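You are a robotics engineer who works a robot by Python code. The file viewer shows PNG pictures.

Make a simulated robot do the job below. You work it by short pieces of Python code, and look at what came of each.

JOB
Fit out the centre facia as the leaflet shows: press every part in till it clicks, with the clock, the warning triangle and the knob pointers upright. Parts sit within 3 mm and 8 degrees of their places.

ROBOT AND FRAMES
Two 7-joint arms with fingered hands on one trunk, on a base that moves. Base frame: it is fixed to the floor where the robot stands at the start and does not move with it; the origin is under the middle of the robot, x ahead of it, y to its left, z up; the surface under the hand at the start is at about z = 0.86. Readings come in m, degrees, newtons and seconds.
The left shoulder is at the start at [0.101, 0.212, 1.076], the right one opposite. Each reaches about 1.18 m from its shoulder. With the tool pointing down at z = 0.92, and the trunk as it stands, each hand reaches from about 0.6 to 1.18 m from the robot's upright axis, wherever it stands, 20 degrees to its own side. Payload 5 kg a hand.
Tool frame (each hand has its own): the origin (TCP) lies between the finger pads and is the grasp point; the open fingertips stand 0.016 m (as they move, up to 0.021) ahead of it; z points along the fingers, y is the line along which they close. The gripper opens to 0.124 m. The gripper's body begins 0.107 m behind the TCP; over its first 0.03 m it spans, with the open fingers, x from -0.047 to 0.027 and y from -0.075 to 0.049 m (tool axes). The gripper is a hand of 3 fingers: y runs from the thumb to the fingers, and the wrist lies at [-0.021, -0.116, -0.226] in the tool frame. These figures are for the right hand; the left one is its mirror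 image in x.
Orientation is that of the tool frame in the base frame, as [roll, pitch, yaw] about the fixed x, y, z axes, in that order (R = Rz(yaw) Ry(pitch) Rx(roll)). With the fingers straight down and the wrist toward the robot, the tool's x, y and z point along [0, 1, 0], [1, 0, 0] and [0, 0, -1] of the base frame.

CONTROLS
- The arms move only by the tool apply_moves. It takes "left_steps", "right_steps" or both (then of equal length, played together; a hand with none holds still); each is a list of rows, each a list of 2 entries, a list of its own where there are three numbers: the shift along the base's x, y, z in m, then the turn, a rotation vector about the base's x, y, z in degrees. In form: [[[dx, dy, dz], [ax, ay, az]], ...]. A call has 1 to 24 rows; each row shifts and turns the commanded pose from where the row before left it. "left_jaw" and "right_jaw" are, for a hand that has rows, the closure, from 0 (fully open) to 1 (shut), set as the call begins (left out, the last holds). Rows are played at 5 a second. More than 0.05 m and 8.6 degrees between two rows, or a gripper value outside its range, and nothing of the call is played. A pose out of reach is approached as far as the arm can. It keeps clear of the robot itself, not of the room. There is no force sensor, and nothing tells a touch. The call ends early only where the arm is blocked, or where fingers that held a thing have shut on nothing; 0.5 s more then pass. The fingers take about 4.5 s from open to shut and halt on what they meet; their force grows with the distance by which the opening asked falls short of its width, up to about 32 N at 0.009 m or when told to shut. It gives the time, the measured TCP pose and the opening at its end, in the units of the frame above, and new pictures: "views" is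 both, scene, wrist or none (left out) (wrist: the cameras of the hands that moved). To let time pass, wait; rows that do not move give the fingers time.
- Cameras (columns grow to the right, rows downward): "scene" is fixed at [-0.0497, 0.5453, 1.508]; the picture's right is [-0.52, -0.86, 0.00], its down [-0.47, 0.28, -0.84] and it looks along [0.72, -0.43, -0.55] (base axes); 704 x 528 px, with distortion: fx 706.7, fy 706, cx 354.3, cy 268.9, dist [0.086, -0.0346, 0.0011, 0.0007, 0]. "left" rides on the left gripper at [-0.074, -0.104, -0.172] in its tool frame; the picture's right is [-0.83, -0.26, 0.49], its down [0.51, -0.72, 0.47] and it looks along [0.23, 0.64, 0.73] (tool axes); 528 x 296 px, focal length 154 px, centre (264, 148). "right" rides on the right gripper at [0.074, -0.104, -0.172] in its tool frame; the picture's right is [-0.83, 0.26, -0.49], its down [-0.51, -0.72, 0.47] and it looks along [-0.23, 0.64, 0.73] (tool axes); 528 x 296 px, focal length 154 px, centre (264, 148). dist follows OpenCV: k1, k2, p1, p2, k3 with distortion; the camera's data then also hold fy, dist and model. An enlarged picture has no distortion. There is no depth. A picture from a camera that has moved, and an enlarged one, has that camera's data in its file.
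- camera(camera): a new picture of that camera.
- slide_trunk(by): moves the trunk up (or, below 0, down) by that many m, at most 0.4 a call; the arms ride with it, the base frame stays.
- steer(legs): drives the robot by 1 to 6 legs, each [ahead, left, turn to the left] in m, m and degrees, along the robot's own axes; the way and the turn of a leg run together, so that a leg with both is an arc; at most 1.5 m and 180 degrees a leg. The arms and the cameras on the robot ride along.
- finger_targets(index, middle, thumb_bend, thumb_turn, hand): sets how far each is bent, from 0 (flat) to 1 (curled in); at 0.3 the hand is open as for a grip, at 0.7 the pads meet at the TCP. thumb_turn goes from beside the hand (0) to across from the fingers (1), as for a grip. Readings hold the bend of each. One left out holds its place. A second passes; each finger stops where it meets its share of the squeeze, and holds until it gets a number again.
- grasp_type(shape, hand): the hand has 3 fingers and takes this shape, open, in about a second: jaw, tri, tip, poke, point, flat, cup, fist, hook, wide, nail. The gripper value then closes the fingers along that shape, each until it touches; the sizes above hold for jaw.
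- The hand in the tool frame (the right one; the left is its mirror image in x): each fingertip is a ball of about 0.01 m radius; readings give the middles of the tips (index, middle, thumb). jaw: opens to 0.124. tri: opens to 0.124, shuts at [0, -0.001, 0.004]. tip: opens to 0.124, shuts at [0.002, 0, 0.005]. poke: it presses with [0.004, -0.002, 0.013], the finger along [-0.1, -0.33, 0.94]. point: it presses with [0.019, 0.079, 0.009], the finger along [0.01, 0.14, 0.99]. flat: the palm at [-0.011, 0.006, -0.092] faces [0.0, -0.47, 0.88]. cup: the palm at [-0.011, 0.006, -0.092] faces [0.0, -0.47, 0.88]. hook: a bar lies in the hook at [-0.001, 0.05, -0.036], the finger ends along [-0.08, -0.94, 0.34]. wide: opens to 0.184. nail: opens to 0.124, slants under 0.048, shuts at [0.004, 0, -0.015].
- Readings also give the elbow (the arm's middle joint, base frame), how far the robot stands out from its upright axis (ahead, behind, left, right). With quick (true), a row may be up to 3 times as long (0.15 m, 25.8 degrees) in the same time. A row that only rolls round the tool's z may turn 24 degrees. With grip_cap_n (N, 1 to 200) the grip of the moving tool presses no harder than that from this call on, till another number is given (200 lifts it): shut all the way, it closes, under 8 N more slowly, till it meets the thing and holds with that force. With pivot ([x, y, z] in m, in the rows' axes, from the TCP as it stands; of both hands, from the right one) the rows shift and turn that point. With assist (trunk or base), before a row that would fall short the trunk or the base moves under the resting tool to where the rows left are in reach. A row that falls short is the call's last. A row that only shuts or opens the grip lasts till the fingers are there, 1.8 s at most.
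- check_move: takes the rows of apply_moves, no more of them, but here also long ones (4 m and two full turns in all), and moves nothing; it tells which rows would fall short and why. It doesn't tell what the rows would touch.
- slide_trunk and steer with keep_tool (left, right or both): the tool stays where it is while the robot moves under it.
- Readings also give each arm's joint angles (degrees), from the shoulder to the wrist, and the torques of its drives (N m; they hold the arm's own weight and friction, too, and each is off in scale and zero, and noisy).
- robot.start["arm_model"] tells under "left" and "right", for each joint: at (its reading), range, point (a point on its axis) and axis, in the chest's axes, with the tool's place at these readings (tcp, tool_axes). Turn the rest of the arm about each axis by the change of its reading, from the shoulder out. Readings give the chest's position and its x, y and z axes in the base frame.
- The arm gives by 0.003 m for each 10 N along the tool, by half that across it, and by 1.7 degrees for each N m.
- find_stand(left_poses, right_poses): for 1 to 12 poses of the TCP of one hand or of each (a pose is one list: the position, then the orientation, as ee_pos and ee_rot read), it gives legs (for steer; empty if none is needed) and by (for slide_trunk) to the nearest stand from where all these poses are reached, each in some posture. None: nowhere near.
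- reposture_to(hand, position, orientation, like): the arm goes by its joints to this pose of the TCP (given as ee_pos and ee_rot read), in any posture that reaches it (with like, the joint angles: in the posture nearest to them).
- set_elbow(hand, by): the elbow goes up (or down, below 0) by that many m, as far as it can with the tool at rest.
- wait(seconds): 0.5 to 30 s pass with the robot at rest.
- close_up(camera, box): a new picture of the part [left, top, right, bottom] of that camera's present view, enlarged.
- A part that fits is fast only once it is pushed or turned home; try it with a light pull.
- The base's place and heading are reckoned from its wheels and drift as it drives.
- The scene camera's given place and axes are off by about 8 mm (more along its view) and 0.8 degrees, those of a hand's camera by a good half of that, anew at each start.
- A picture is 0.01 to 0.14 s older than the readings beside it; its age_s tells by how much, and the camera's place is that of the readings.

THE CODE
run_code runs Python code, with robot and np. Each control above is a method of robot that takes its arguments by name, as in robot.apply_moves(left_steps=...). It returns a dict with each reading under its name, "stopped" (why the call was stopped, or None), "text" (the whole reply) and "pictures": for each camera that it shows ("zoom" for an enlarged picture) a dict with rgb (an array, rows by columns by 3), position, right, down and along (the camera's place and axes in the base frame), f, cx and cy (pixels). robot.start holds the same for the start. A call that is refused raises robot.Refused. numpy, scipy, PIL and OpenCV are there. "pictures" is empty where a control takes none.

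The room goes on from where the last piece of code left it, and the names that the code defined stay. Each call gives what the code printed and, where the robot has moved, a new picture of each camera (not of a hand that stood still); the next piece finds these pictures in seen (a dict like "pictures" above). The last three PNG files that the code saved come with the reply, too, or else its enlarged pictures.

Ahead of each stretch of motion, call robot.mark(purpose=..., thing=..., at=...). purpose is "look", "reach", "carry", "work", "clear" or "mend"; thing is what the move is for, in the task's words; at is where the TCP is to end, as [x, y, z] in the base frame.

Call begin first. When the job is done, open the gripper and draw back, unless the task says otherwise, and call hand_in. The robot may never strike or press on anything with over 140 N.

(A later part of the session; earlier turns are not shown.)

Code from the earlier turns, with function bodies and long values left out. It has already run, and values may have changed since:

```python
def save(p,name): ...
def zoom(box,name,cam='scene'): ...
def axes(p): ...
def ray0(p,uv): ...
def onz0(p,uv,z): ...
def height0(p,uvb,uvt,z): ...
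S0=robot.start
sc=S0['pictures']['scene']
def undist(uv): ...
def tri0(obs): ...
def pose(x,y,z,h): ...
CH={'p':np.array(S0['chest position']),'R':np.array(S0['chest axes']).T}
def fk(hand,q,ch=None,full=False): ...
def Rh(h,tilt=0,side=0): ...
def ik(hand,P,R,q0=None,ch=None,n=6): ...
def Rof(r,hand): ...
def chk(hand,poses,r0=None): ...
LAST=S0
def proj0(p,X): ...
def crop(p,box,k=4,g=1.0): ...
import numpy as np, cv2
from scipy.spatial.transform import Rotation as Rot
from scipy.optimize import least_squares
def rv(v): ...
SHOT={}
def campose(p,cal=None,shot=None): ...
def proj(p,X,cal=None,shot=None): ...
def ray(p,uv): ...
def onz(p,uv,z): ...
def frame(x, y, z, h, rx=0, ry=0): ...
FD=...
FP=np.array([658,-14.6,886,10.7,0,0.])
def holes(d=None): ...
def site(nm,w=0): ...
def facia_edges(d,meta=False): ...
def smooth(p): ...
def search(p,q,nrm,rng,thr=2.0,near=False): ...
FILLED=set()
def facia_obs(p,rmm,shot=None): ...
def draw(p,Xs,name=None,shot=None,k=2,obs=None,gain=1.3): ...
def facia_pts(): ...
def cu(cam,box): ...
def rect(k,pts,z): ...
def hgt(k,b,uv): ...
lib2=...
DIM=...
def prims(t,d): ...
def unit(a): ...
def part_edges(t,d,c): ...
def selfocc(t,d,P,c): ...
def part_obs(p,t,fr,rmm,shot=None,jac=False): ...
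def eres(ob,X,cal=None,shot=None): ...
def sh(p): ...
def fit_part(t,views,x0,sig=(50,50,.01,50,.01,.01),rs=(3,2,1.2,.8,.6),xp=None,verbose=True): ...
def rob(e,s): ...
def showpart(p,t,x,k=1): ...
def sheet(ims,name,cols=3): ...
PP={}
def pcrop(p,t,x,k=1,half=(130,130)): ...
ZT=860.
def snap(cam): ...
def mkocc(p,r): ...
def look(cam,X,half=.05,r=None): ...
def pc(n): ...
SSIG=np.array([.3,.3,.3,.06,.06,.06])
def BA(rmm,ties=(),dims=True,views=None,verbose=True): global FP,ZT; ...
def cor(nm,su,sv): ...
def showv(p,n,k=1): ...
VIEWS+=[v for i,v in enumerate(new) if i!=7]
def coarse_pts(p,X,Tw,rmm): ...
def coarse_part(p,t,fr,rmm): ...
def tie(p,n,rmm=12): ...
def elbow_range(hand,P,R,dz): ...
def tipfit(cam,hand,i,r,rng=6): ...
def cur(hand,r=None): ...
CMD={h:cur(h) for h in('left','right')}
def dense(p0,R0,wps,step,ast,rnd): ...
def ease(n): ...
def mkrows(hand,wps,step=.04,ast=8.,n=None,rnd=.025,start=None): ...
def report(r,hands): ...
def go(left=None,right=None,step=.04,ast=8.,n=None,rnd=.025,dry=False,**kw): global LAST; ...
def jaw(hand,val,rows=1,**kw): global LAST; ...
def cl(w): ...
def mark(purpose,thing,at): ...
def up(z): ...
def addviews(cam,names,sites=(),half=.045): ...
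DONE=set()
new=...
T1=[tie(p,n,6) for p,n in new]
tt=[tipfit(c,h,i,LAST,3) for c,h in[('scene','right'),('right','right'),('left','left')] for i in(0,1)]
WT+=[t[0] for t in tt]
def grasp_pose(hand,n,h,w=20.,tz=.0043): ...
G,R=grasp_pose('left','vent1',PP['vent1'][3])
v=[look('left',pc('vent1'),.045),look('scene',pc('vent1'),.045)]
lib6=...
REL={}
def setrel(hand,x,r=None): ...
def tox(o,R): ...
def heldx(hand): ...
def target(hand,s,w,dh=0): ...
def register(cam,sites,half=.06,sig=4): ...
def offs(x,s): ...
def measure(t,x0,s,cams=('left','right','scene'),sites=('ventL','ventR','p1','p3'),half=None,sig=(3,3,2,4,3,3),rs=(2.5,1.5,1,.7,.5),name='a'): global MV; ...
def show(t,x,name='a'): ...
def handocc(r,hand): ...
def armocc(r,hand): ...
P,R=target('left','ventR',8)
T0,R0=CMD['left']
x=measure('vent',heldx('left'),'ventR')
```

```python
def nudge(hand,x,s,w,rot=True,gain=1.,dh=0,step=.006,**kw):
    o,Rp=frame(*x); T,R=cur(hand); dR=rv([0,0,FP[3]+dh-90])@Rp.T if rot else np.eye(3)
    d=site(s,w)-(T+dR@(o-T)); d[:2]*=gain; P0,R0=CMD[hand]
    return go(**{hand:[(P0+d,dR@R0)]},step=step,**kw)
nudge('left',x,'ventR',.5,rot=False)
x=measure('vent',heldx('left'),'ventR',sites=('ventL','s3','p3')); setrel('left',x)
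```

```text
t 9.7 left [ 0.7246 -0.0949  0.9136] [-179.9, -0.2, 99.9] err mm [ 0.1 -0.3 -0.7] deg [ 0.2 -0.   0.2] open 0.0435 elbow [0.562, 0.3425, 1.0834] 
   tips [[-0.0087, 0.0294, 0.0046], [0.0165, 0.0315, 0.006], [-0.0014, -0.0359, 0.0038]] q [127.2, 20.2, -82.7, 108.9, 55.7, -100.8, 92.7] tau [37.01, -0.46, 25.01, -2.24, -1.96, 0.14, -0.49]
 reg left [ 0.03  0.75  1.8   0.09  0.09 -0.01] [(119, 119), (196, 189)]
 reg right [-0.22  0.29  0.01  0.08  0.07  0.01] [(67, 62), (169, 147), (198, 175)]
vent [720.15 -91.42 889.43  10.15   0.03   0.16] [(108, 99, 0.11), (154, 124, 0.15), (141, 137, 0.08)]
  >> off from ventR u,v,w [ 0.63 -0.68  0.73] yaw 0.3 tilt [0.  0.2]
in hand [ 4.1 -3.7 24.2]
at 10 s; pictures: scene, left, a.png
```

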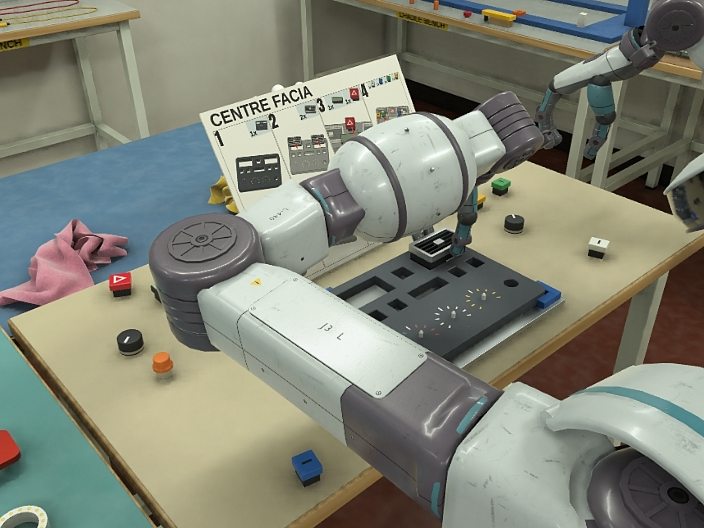

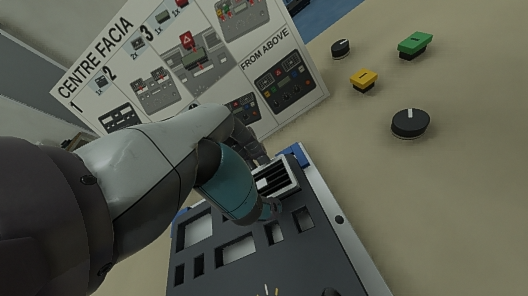

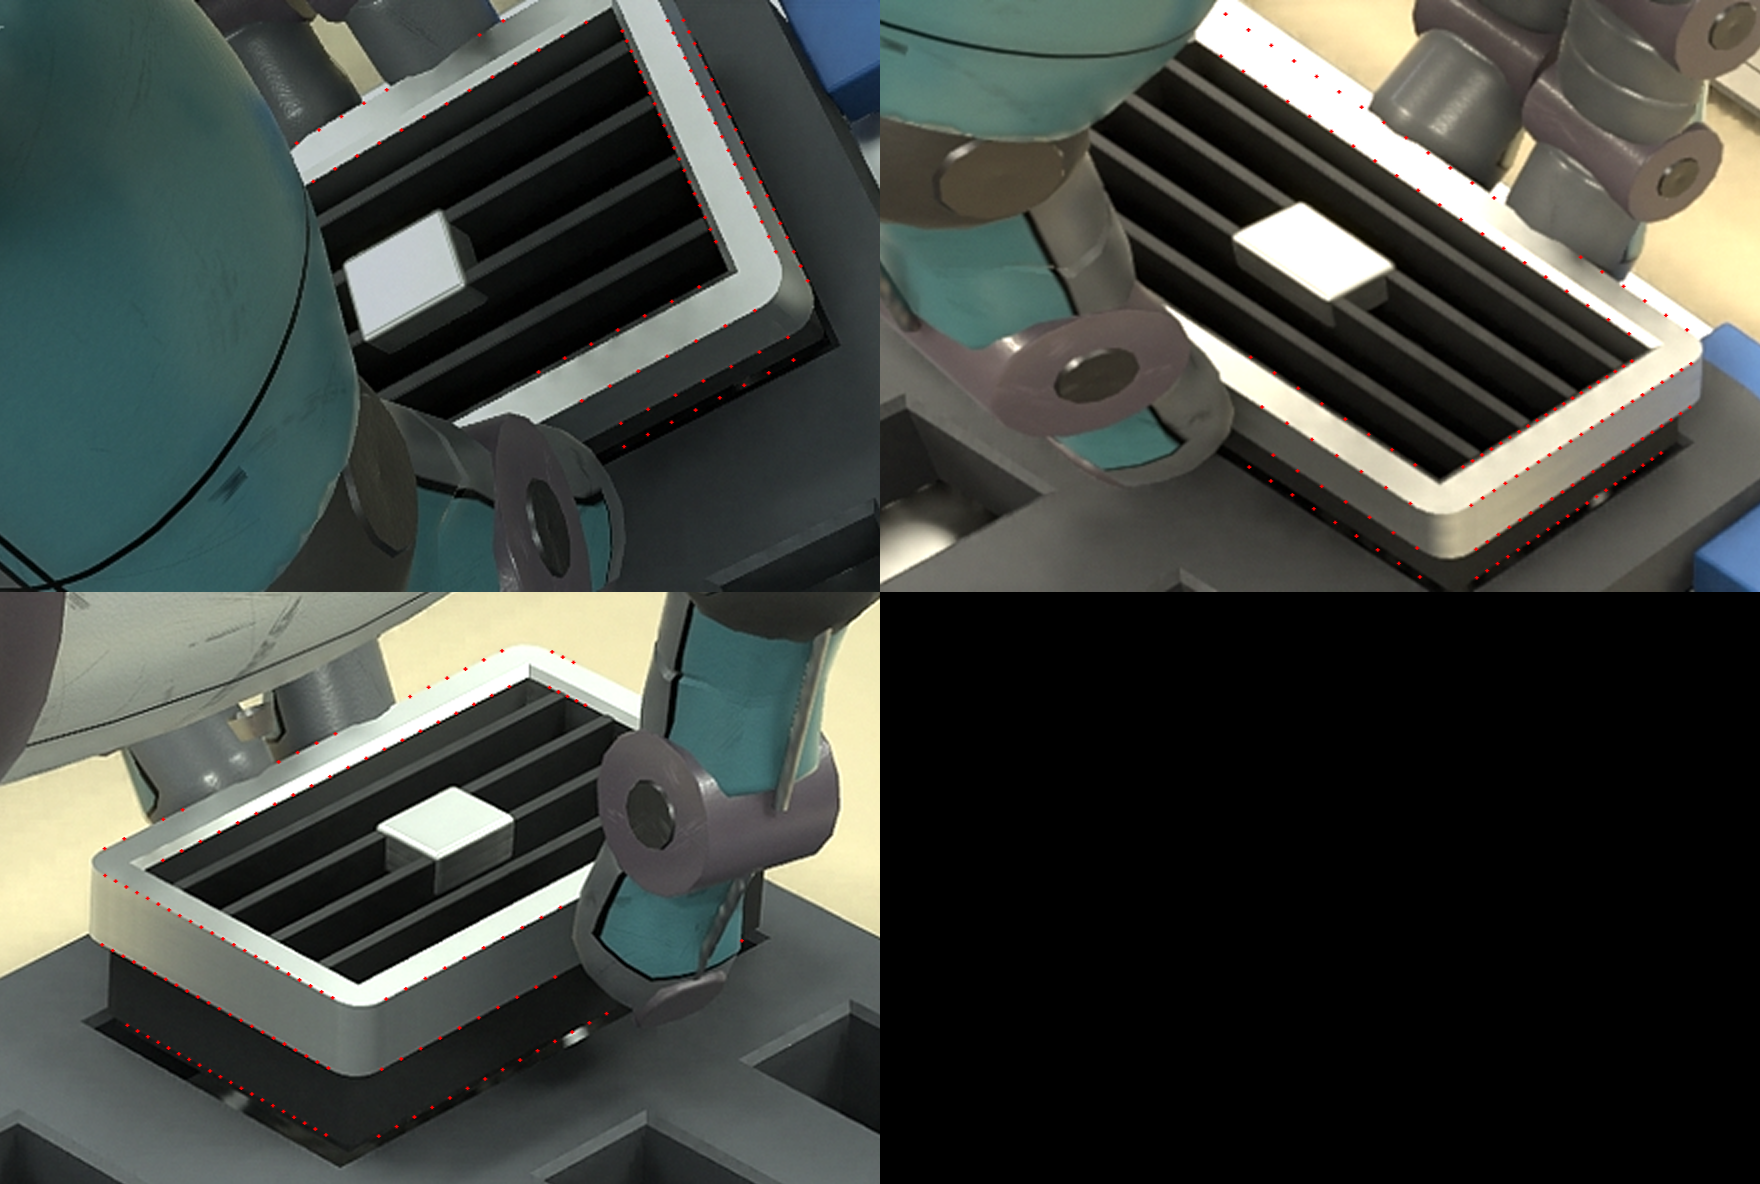

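```python
new=addviews('left',['yel','grn','k2','k3'],['ventL','s3','clock'])
for p,n in new: p['filled']={'ventR'}
BA(1.2,verbose=False);BA(.8,verbose=19); print({k:SHOT[k].round(2) for k in {p.get('shot') for p,n in VIEWS}-{None}})
x=fit_part('vent',MV,x,sig=(3,3,2,4,3,3)); offs(x,'ventR')
nudge('left',x,'ventR',-8,rot=False,gain=.8,step=.004)
x=measure('vent',heldx('left'),'ventR',sites=('ventL','s3','p3')); setrel('left',x)
```

```text
('cal', 'scene') [ 2.92 -4.24 -1.44 -0.09  0.33  0.6 ] +- [0.83 0.39 0.69 0.01 0.04 0.03]
('cal', 'left') [-3.59 -2.94 -3.05 -0.14  0.01  0.14] +- [0.39 0.37 0.55 0.05 0.04 0.04]
('cal', 'right') [-5.03 -3.08 -3.64  0.04 -0.18  0.19] +- [0.41 0.38 0.6  0.05 0.06 0.05]
('ZT',) [861.43] +- [0.48]
('FP',) [651.88 -21.2  888.86   9.76] +- [0.45 0.3  0.46 0.04]
l9:yel:103:0.12 l9:grn:90:0.14 l9:k2:105:0.25 l9:k3:102:0.11 l9:F:118:0.06 l9:F:190:0.08 l9:F:249:0.09 s:W:2:1.10 s:W:2:2.81 r1:W:2:1.25 r1:W:2:2.29 l0:W:2:0.49 l0:W:2:0.93 s:W:2:1.78 s:W:2:1.18 r3:W:2:2.79 r3:W:2:0.32 l2:W:2:0.84 l2:W:2:1.36
{0: array([ 0.02, -0.27, -0.17, -0.01, -0.01,  0.  ]), 1: array([-0.25, -0.3 , -0.01, -0.01, -0.01, -0.02]), 2: array([-0.24, -0.06, -0.54,  0.03, -0.02, -0.03]), 3: array([ 0.2 ,  0.27, -0.01,  0.01,  0.01,  0.03]), 9: array([ 0.19,  0.3 ,  0.69, -0.02,  0.03,  0.03])}
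vent [720.24 -91.27 889.34  10.1    0.1    0.12] [(108, 84, 0.28), (154, 119, 0.18), (134, 125, 0.09)]
  >> off from ventR u,v,w [ 0.64 -0.49  0.48] yaw 0.3 tilt [0.1 0.1]
t 10.8 left [ 0.724  -0.0942  0.9049] [-179.9, -0.1, 99.7] err mm [-0.8 -0.1 -0.9] deg [ 0.1 -0.  -0. ] open 0.0435 elbow [0.5614, 0.3448, 1.0813] 
   tips [[-0.0087, 0.0294, 0.0046], [0.0165, 0.0315, 0.006], [0.0003, -0.0357, 0.0037]] q [126.6, 20.3, -83.0, 109.0, 55.0, -100.5, 92.9] tau [37.17, -0.98, 24.27, -1.91, -1.93, 0.31, -0.41]
 reg left [ 0.57 -0.21 -1.3  -0.12 -0.04 -0.02] [(120, 118), (194, 192)]
 reg right [-0.04  0.28 -0.4   0.08  0.07 -0.  ] [(50, 42), (181, 153), (209, 180)]
vent [720.36 -90.97 881.39   9.73   0.25   0.1 ] [(114, 99, 0.1), (158, 132, 0.28), (129, 96, 0.05)]
  >> off from ventR u,v,w [ 0.36 -0.33 -7.47] yaw -0.0 tilt [0.3 0.1]
in hand [ 3.8 -3.  23.5]
at 11 s; pictures: scene, left, a.png
```

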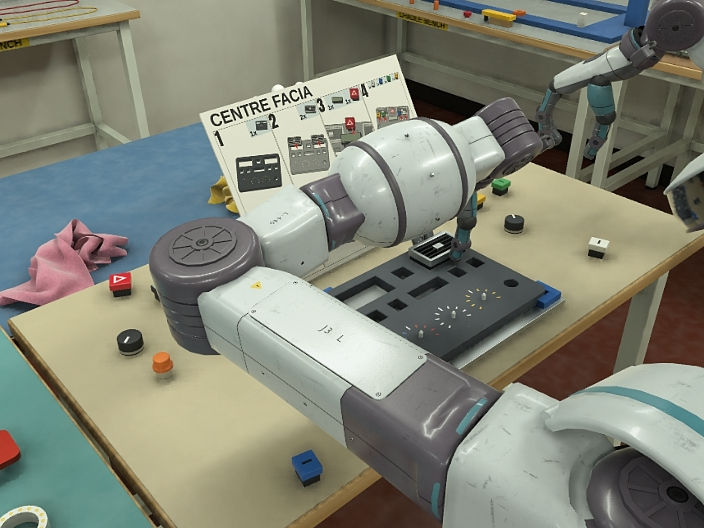

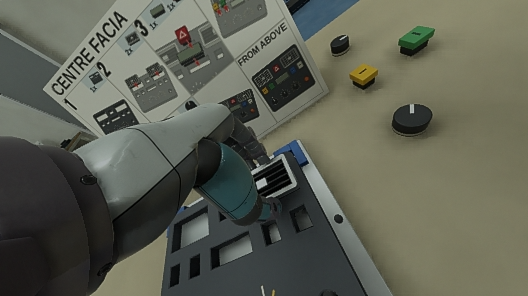

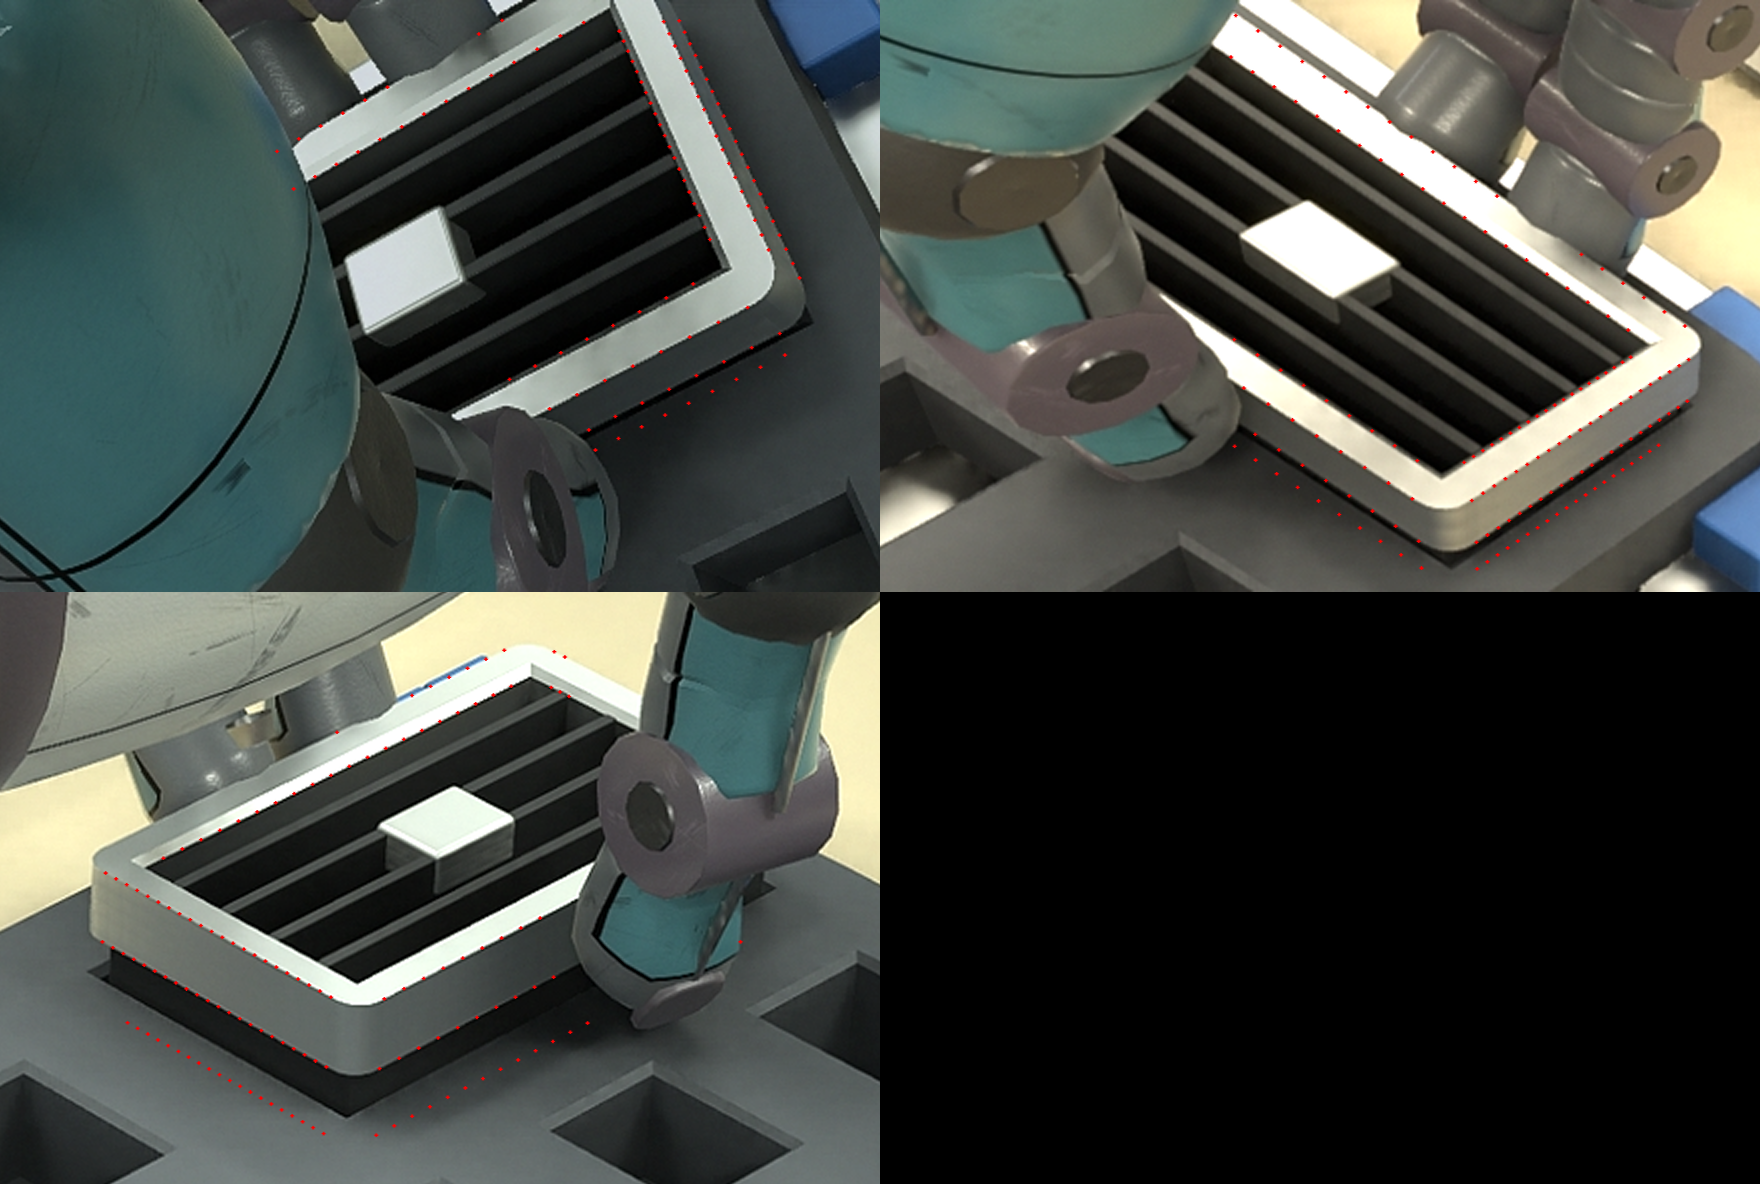

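```python
SSIG=np.array([.7,.7,.7,.1,.1,.1]); BA(.8,verbose=2)
src=lib2[lib2.index('def part_obs'):lib2.index('def eres')].replace("    if 'occ' in p: M&=~p['occ'](X)","    if 'occ' in p: M&=~p['occ'](X)\n    fo,fR=frame(*FP); Lc=(X-fo)@fR*1000; M&=~((abs(Lc[:,0])<136)&(abs(Lc[:,1]+14)<111)&(Lc[:,2]<-.3))")
exec(src)
mark('work','first air vent',site('ventR',11+14))
jaw('left',cl(.062)); DONE.add('ventR')
R=Rh(FP[3]); P=site('ventR',38)-R@[.002,-.0005,0]
go([(CMD['left'][0]+up(.012),R),(P,R)],step=.015)
jaw('left',cl(.027))
x=measure('vent',x-[0,0,1.5,0,0,0],'ventR',cams=('right','scene'),sig=(1,1,5,1,3,3),rs=(4,2.5,1.5,1,.6))
```

```text
('cal', 'scene') [ 3.84 -4.07 -2.03 -0.1   0.29  0.57] +- [1.11 0.41 0.79 0.01 0.05 0.03]
('cal', 'left') [-3.26 -3.05 -3.1  -0.18 -0.02  0.11] +- [0.55 0.51 0.71 0.07 0.07 0.07]
('cal', 'right') [-4.68 -2.88 -3.29  0.07 -0.19  0.15] +- [0.62 0.59 0.77 0.08 0.08 0.08]
('ZT',) [860.95] +- [0.59]
('FP',) [652.04 -21.42 888.46   9.81] +- [0.5  0.33 0.57 0.05]
l2:W:2:1.15 l2:W:2:0.89
t 12.3 left [ 0.724  -0.0942  0.9051] [-179.9, 0.0, 99.8] err mm [-0.8 -0.1 -0.7] deg [ 0.  -0.   0.1] open 0.062 elbow [0.5614, 0.3448, 1.0813] 
   tips [[-0.0084, 0.0412, 0.006], [0.0168, 0.0413, 0.0059], [0.0004, -0.0429, 0.0035]] q [126.6, 20.3, -83.0, 109.0, 55.0, -100.5, 92.9] tau [37.23, -0.43, 23.1, -1.42, -2.03, 0.21, -0.41]
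t 13.1 left [ 0.7208 -0.0915  0.9261] [-180.0, 0.1, 99.8] err mm [-0.9  1.2 -0.4] deg [-0.1 -0.  -0. ] open 0.062 elbow [0.5608, 0.3458, 1.0871] 
   tips [[-0.0084, 0.0412, 0.006], [0.0168, 0.0413, 0.0059], [0.0001, -0.0411, 0.0043]] q [127.5, 20.5, -81.5, 109.3, 56.4, -101.8, 92.3] tau [36.65, -0.9, 23.81, -1.51, -1.88, 0.12, -0.47]
t 14.7 left [ 0.721  -0.0914  0.9259] [-179.9, 0.0, 99.8] err mm [-0.7  1.3 -0.6] deg [-0.   0.1 -0. ] open 0.0285 elbow [0.5608, 0.3458, 1.0871] 
   tips [[-0.0085, 0.0231, 0.0054], [0.0165, 0.0227, 0.0049], [0.0005, -0.0241, 0.0029]] q [127.6, 20.4, -81.6, 109.3, 56.4, -101.8, 92.3] tau [36.07, -0.1, 24.17, -2.03, -1.97, 0.24, -0.36]
 reg right [-0.03  0.52 -0.05  0.07  0.04  0.04] [(78, 75), (80, 76), (168, 158)]
vent [720.69 -90.83 875.34   9.84   0.01  -0.08] [(146, 120, 0.25), (142, 133, 0.08)]
  >> off from ventR u,v,w [  0.01  -0.22 -13.13] yaw 0.0 tilt [ 0.  -0.1]
at 15 s; pictures: scene, left, a.png
```

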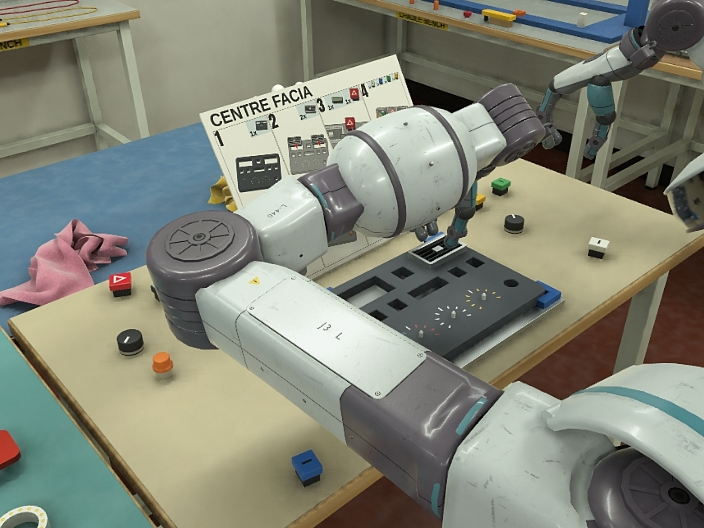

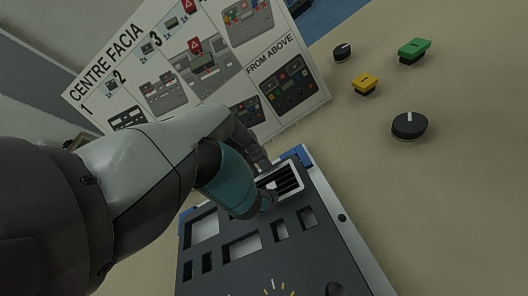

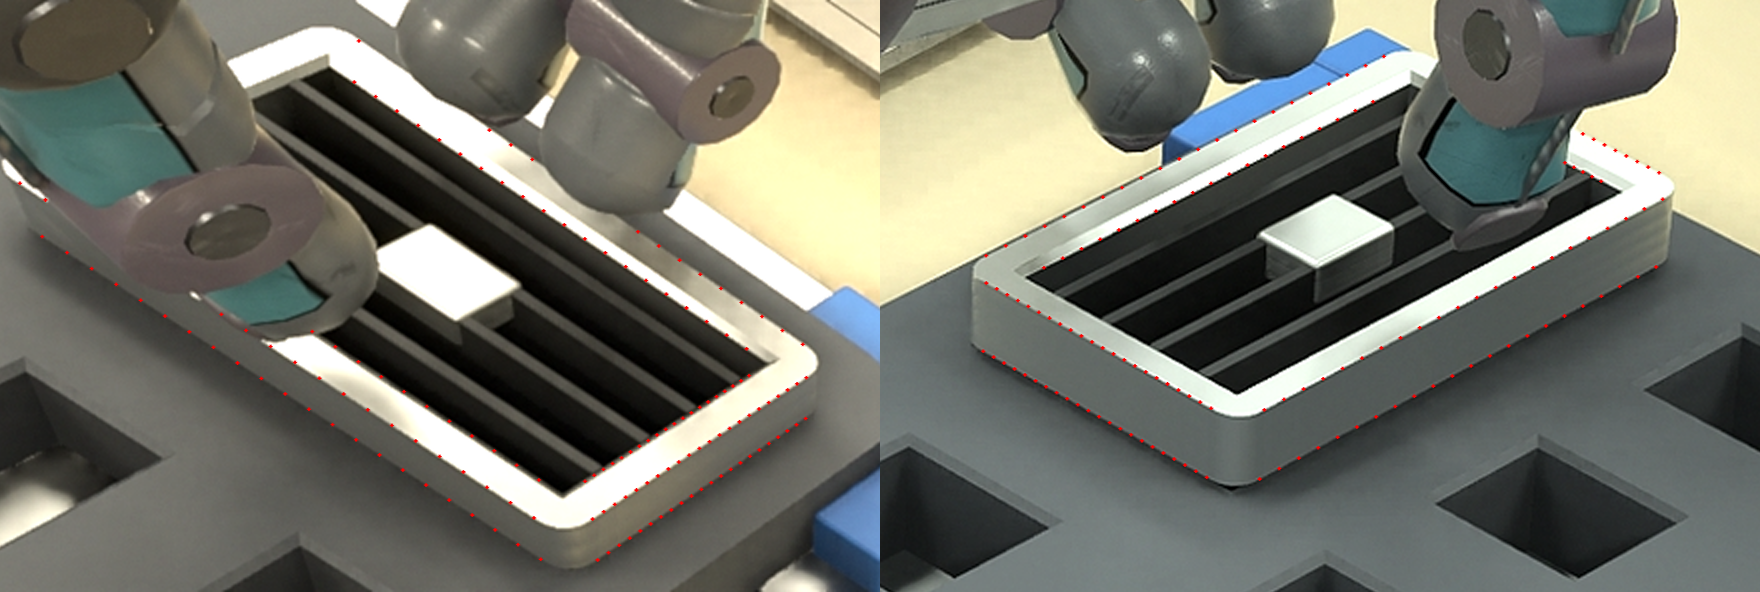

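```python
def force(hand,r0,r1):
    ch={'p':np.array(r1['chest position']),'R':np.array(r1['chest axes']).T}; q=np.array(r1[hand+'_joint angles']); p=fk(hand,q,ch)[0]
    J=np.array([(fk(hand,q+np.eye(7)[i]*.01,ch)[0]-p)/np.radians(.01) for i in range(7)]); w=1/np.array([1,1,1,.6,.2,.2,.15]); d=np.array(r1[hand+'_joint torques'])-r0[hand+'_joint torques']
    F=np.linalg.lstsq(J*w[:,None],d*w,rcond=None)[0]; print('  force on thing about',F.round(0)); return F
print(DIM['vent'])
r0=LAST
go([(P-up(.010),R),(P-up(.019),R)],step=.005)
force('left',r0,LAST)
x=measure('vent',x,'ventR',cams=('right','scene'),sig=(1,1,5,1,3,3),rs=(2,1.5,1,.6))
```

```text
{'bw': 83.89143709758551, 'bh': 47.11658318579903, 'cw': 90.20487753863674, 'ch': 52.17446798329629, 'z0': 1.0855652536376976, 'z1': 14.412835219715568, 'z2': 25.474319141075366, 'iw': 77.93111780892949, 'ih': 39.8947006379258, 'iz': 24.238070041741995}
t 16.4 left [ 0.7223 -0.0914  0.9135] [179.3, 0.4, 99.9] err mm [0.6 1.3 6. ] deg [-0.3 -0.8  0.1] open 0.0266 elbow [0.5608, 0.3466, 1.0835] 
   tips [[-0.0083, 0.0222, 0.0047], [0.0165, 0.0227, 0.0049], [0.0001, -0.0243, 0.0035]] q [127.1, 20.6, -82.7, 109.8, 55.0, -100.9, 93.4] tau [29.61, -3.21, 15.2, -1.04, 1.12, 0.3, -0.63]
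  force on thing about [ -5.  -1. -14.]
 reg right [-0.46  0.91 -0.21  0.15  0.   -0.02] [(62, 55), (78, 77), (164, 156)]
vent [720.9  -90.72 874.17   9.82   0.14   0.17] [(118, 92, 0.27), (116, 113, 0.07)]
  >> off from ventR u,v,w [ -0.06   0.01 -14.29] yaw 0.0 tilt [0.1 0.2]
at 16 s; pictures: scene, left, a.png
```

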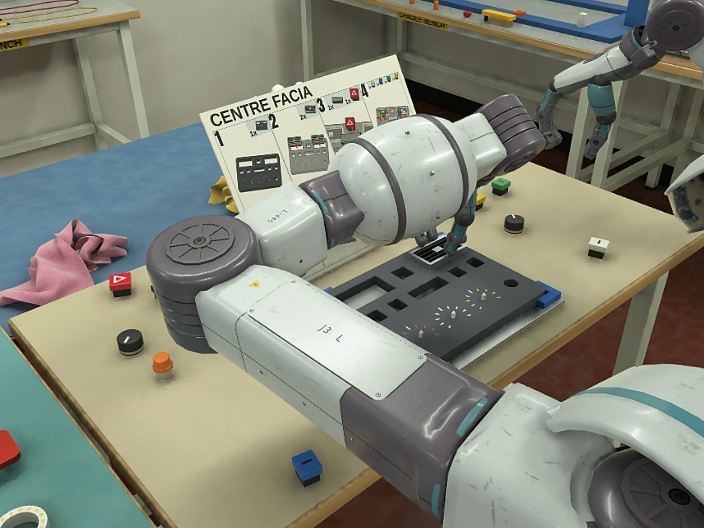

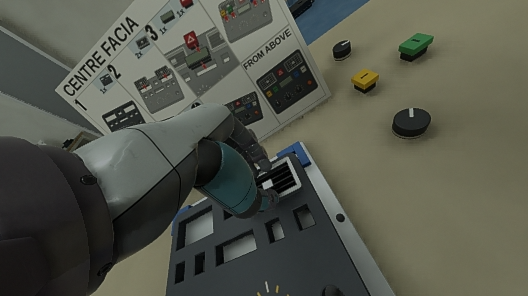

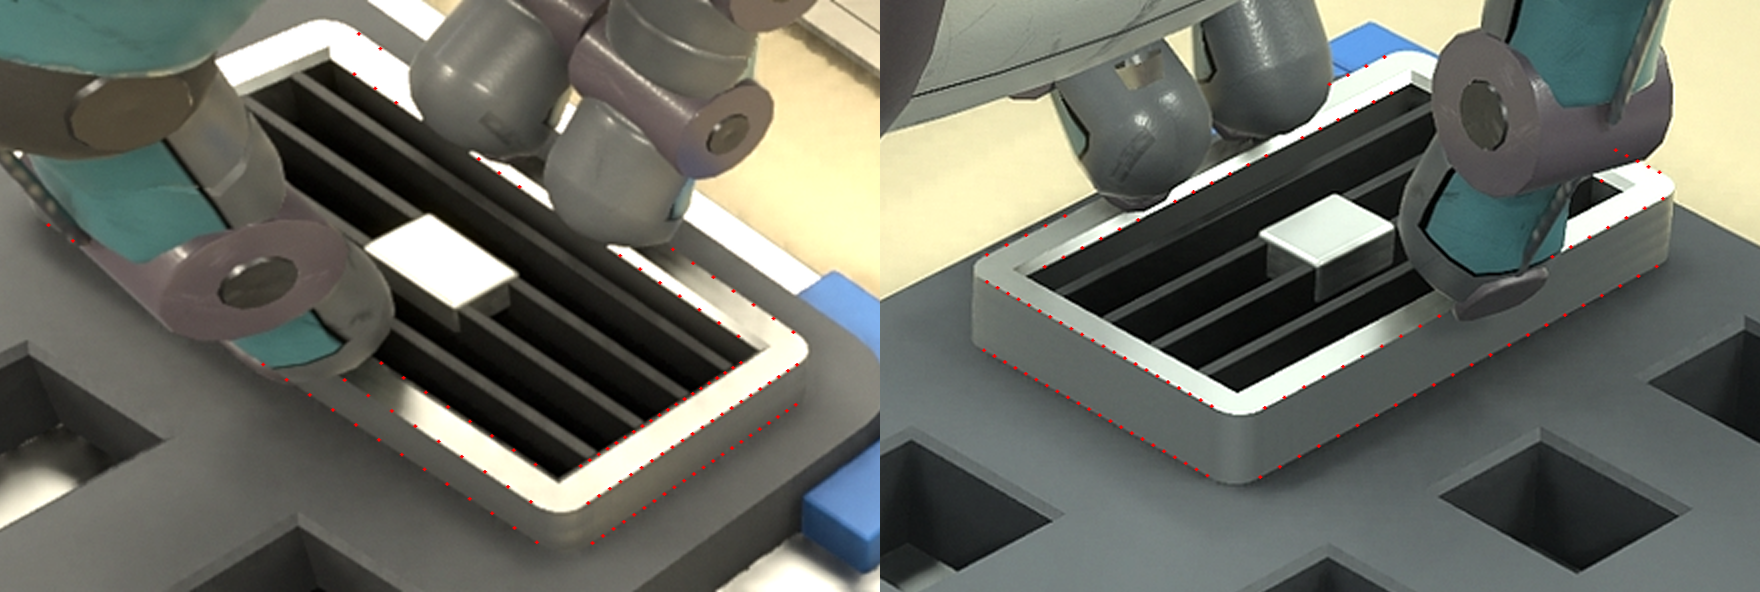

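```python
go([(P-up(.008),R)],step=.008)
jaw('left',cl(.060))
x=measure('vent',x,'ventR',cams=('right','scene'),sig=(1,1,5,1,3,3),rs=(2,1.5,1,.6))
```

```text
t 17.2 left [ 0.721  -0.0933  0.9185] [180.0, 0.0, 99.7] err mm [-0.7 -0.6  0. ] deg [ 0.  -0.  -0.1] open 0.0261 elbow [0.5622, 0.3435, 1.0861] 
   tips [[-0.0083, 0.0243, 0.005], [0.0165, 0.0227, 0.0049], [0.0001, -0.0243, 0.0035]] q [127.3, 20.5, -82.2, 109.5, 56.0, -101.4, 92.7] tau [37.21, -1.18, 25.09, -2.41, -1.98, 0.17, -0.4]
t 18.3 left [ 0.7212 -0.0933  0.9186] [-179.9, 0.0, 99.7] err mm [-0.5 -0.6  0.1] deg [-0.   0.1 -0.1] open 0.0569 elbow [0.5622, 0.3435, 1.0861] 
   tips [[-0.0081, 0.0396, 0.0052], [0.0155, 0.039, 0.0049], [-0.0003, -0.0399, 0.0044]] q [127.3, 20.5, -82.2, 109.4, 56.0, -101.4, 92.7] tau [36.62, -0.69, 24.64, -2.48, -2.03, 0.32, -0.41]
 reg right [-0.65  1.   -0.96  0.08  0.09  0.02] [(62, 62), (83, 82), (169, 157)]
vent [720.93 -90.71 874.21   9.84   0.06  -0.08] [(151, 121, 0.36), (129, 128, 0.09)]
  >> off from ventR u,v,w [ -0.06   0.04 -14.25] yaw 0.0 tilt [ 0.1 -0.1]
at 18 s; pictures: scene, left, a.png
```

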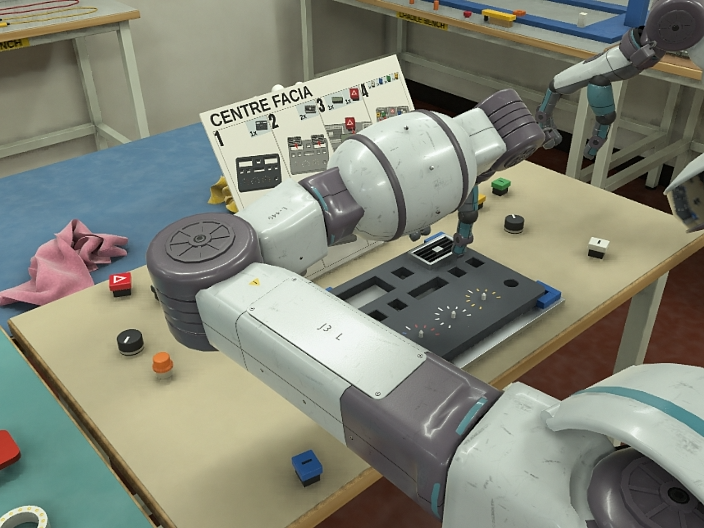

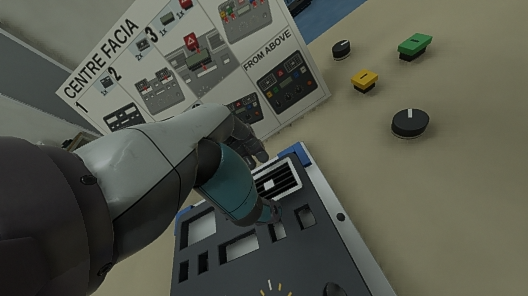

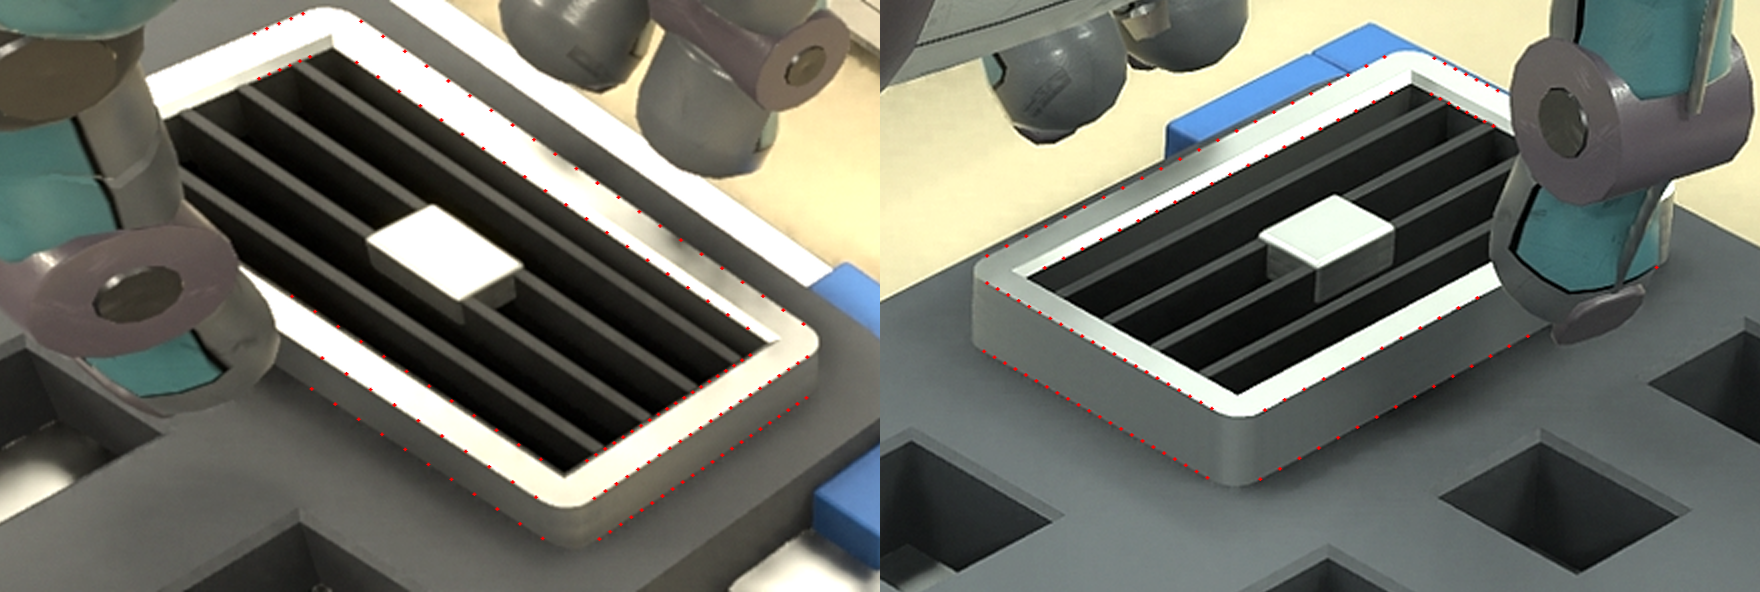

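```python
mark('work','first air vent',P-up(.0225))
go([(P-up(.0225),R)],step=.008)
r0=jaw('left',1,grip_cap_n=4)
go([(P-up(.018),R)],step=.003)
force('left',r0,LAST)
x=measure('vent',x,'ventR',cams=('right','scene'),sig=(1,1,5,1,3,3),rs=(3,2,1.5,1,.6))
```

```text
t 19.1 left [ 0.7217 -0.0927  0.9033] [-179.9, 0.0, 99.7] err mm [-0.  -0.  -0.7] deg [-0.   0.1 -0.1] open 0.057 elbow [0.5629, 0.3434, 1.079] 
   tips [[-0.0081, 0.0396, 0.0052], [0.0155, 0.039, 0.0049], [-0.0003, -0.0399, 0.0044]] q [126.2, 20.5, -82.8, 109.7, 54.8, -100.9, 93.0] tau [35.88, -0.18, 22.54, -1.29, -1.7, 0.11, -0.32]
t 20.2 left [ 0.7215 -0.0925  0.9032] [-179.9, 0.0, 99.7] err mm [-0.2  0.2 -0.8] deg [-0.   0.1 -0.1] open 0.0492 elbow [0.5594, 0.3475, 1.0743] 
   tips [[-0.0086, 0.0351, 0.0053], [0.0159, 0.0345, 0.0052], [0.0005, -0.0334, 0.0047]] q [126.2, 20.6, -82.8, 109.7, 54.8, -100.9, 93.0] tau [36.3, -1.37, 24.08, -1.93, -1.55, 0.15, -0.43]
t 20.9 left [ 0.7219 -0.0933  0.9067] [-179.9, 0.0, 99.7] err mm [ 0.2 -0.6 -1.8] deg [-0.   0.1 -0.1] open 0.0475 elbow [0.562, 0.3449, 1.0799] 
   tips [[-0.0086, 0.0338, 0.0053], [0.0159, 0.0345, 0.0052], [0.0005, -0.0334, 0.0047]] q [126.4, 20.5, -82.6, 109.6, 55.0, -101.0, 92.9] tau [38.22, -0.28, 26.15, -1.63, -2.5, 0.29, -0.44]
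  force on thing about [ 1. -0.  4.]
 reg right [-0.1  -0.77  0.77 -0.33 -0.21 -0.07] [(50, 42), (75, 71), (164, 152)]
vent [721.15 -91.32 875.51   9.12   0.18  -0.45] [(127, 71, 0.66), (107, 82, 0.35)]
  >> off from ventR u,v,w [  0.58   0.15 -12.95] yaw -0.7 tilt [ 0.2 -0.5]
at 21 s; pictures: scene, left, a.png
```

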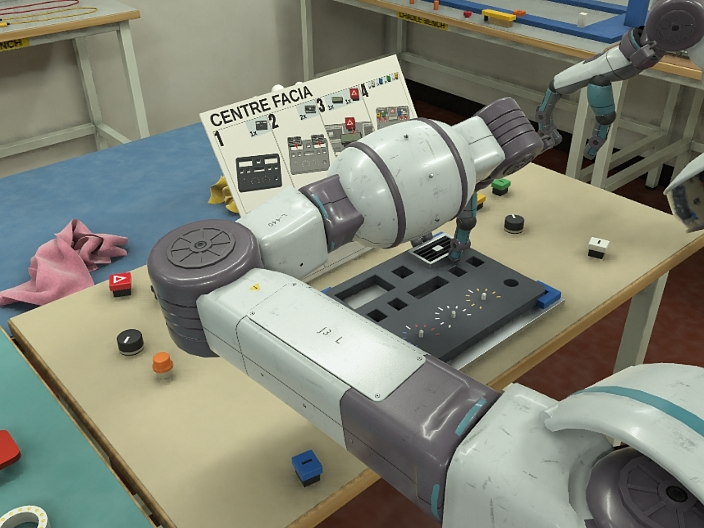

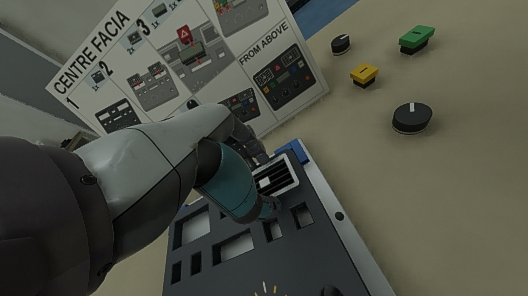

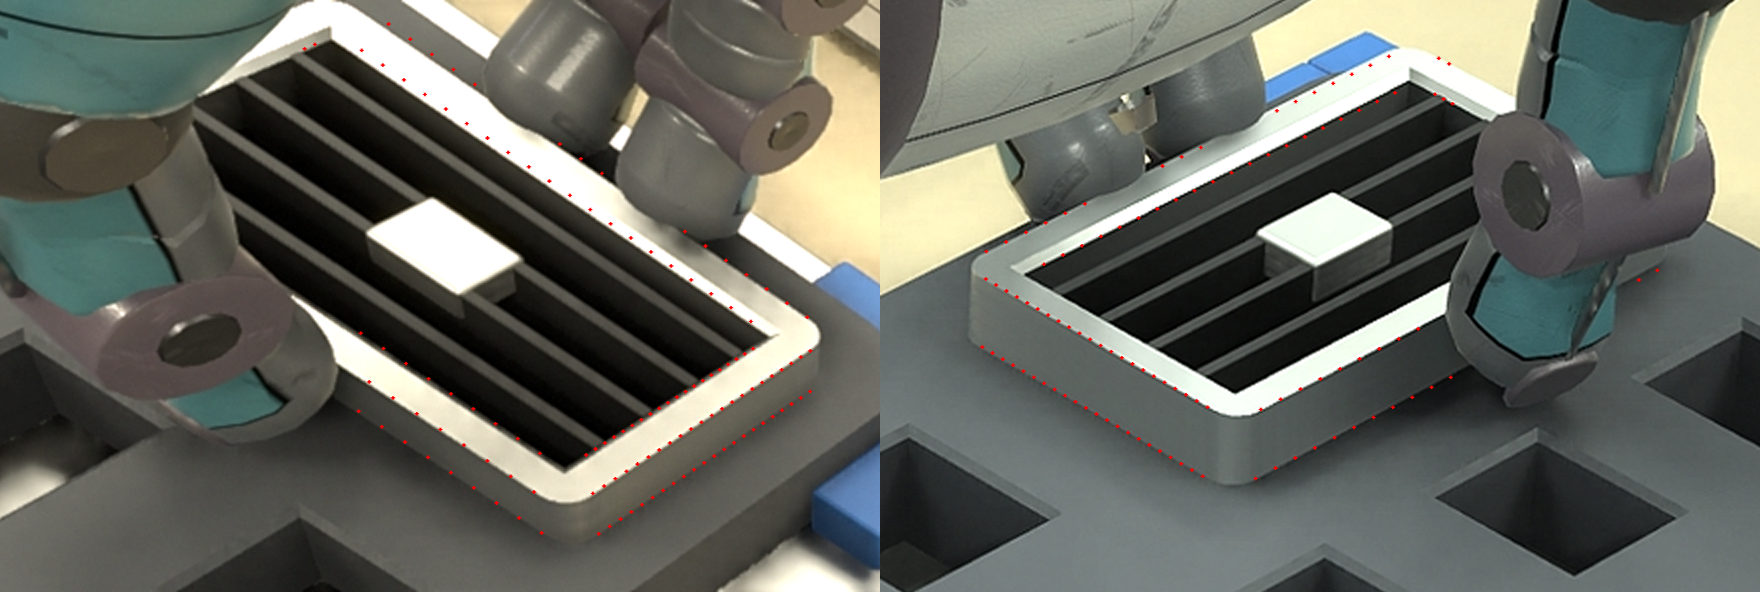

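```python
lib7='''
def fit_facia(sig=(3,3,.01,2,.01,.01),setp=True,sites=('ventL','s4','p1','p3','clock')):
    global FP
    snap('scene'); vs=[look('scene',site(s),.06) for s in sites]; FILLED.clear(); FILLED.update(DONE); F0=FP.copy(); P=facia_edges(FD)
    for r in(2,1.2,.7,.5):
        obs=[o for o in(facia_obs(p,r) for p in vs) if len(o['I'])]
        def f(x):
            o,R=frame(*x); X=o+P@R.T/1000; return np.concatenate([rob(eres(ob,X[ob['I']]),r*.7) for ob in obs]+[(x-F0)/np.array(sig)])
        FP=least_squares(f,FP,jac='3-point').x
    e=f(FP); print('facia',FP.round(2),'change',(FP-F0).round(2),len(e),int((abs(e)<.3).sum())); out=FP.copy()
    if not setp: FP=F0
    return out
def triang(obs):
    A=np.zeros((3,3));b=np.zeros(3)
    for p,uv in obs:
        o,d=ray(p,uv); M=np.eye(3)-np.outer(d,d); A+=M;b+=M@o
    return np.linalg.solve(A,b)
def leafdist(C):
    a=LEAF[0]; e1=unit(LEAF[1]-a); e2=LEAF[2]-a; e2=e2-e1*(e1@e2); L2=np.linalg.norm(e2); e2/=L2
    d=C-a; return np.linalg.norm(d-np.clip(d@e1,0,np.linalg.norm(LEAF[1]-a))[:,None]*e1-np.clip(d@e2,0,L2)[:,None]*e2,axis=1)
def clear(hand,wps,opening=.05):
    s,P,sl=dense(*CMD[hand],wps,.04,8,.025); m=np.array([1 if hand=='right' else -1,1,1]); best={}; q=np.array(LAST[hand+'_joint angles']); o=opening/2+.01
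    oth='left' if hand=='right' else 'right'; So=handocc(LAST,oth)+armocc(LAST,oth); T2,R2=cur(oth); So+=[(T2+R2@(np.array([-.074,-.104,-.172])*m),.03)]; Co=np.array([a for a,b in So]); ro=np.array([b for a,b in So])
    for i in np.linspace(0,599,16).astype(int):
        R=sl(s[i]); e,q=ik(hand,P[i],R.as_matrix(),q,n=1)
        r={hand+'_ee_pos':P[i],hand+'_ee_rot':R.as_euler('xyz',degrees=True),hand+'_fingertips':np.array([[.008,o,.005],[-.016,o,.005],[0,-o,.003]])*m,hand+'_joint angles':q,'chest position':CH['p'],'chest axes':CH['R'].T}
        for nm,S in(('hand',handocc(r,hand)),('cam',[(P[i]+R.apply(np.array([.078,-.112,-.182])*m),.028)]),('arm',armocc(r,hand)+[(P[i]+R.apply(np.array([-.021,-.116,-.226])*m),.06)])):
            C=np.array([a for a,b in S]); rad=np.array([b for a,b in S]); best[nm+'-leaf']=min(best.get(nm+'-leaf',9),(leafdist(C)-rad).min())
            best['other arm']=min(best.get('other arm',9),(np.linalg.norm(C[:,None]-Co,axis=2)-rad[:,None]-ro).min())
            if nm=='arm': k=C[:,0]+rad>.45-.19*C[:,1]; best['arm-table']=min(best.get('arm-table',9),(C[k,2]-rad[k]-.86).min() if k.any() else 9)
    print('clearance',{k:round(float(v),3) for k,v in best.items()})
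'''
exec(lib7)
fit_facia(sig=(3,3,3,2,2,2),setp=False)
mark('clear','first air vent',P)
go([(P-up(.0208),R)],left_jaw=cl(.068),grip_cap_n=15,n=3)
fit_facia()
sc['cam']='scene'; sr=S0['pictures']['right']; sr['cam']='right'
LEAF=[onz(sc,undist((274,298)),.861),onz(sc,undist((450,210)),.861),triang([(sc,undist((201,112))),(sr,(129,57))])]; print(LEAF)
G,Rg=grasp_pose('left','vent2',PP['vent2'][3])
W=[(P+up(.025),R),([.72,.12,.96],Rh(55)),(G+[0,0,.065],Rg),(G+up(.03),Rg)]
clear('left',W,.068); go(W,dry=True)
```

```text
facia [652.23 -21.66 889.6    9.81   0.1   -0.51] change [ 0.19 -0.24  1.14  0.    0.1  -0.51] 1113 1068
t 22.7 left [ 0.7213 -0.0932  0.9061] [-179.9, 0.0, 99.7] err mm [-0.4 -0.5  0.4] deg [-0.   0.1 -0.1] open 0.0659 elbow [0.5632, 0.3453, 1.078] 
   tips [[-0.0095, 0.0428, 0.0041], [0.016, 0.0445, 0.0054], [-0.0002, -0.045, 0.0049]] q [126.2, 20.5, -82.6, 109.6, 54.9, -101.0, 92.9] tau [36.01, 0.95, 23.67, -1.66, -2.04, 0.47, -0.43]
facia [652.38 -21.71 888.46   9.79   0.    -0.  ] change [ 0.34 -0.29  0.   -0.02  0.   -0.  ] 1090 1042
[array([0.787 , 0.1771, 0.861 ]), array([ 0.8673, -0.2357,  0.861 ]), array([0.9272, 0.2073, 1.1272])]
clearance {'hand-leaf': 0.029, 'other arm': 0.095, 'cam-leaf': 0.036, 'arm-leaf': 0.107, 'arm-table': 0.155}
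14 every row is in reach
left fingertips at the last pose, as now bent (base frame): [[0.808, 0.299, 0.91], [0.783, 0.304, 0.91], [0.785, 0.213, 0.911]]
at 23 s; pictures: scene, left, 275_zoom.png, 276_zoom.png, 277_zoom.png
```

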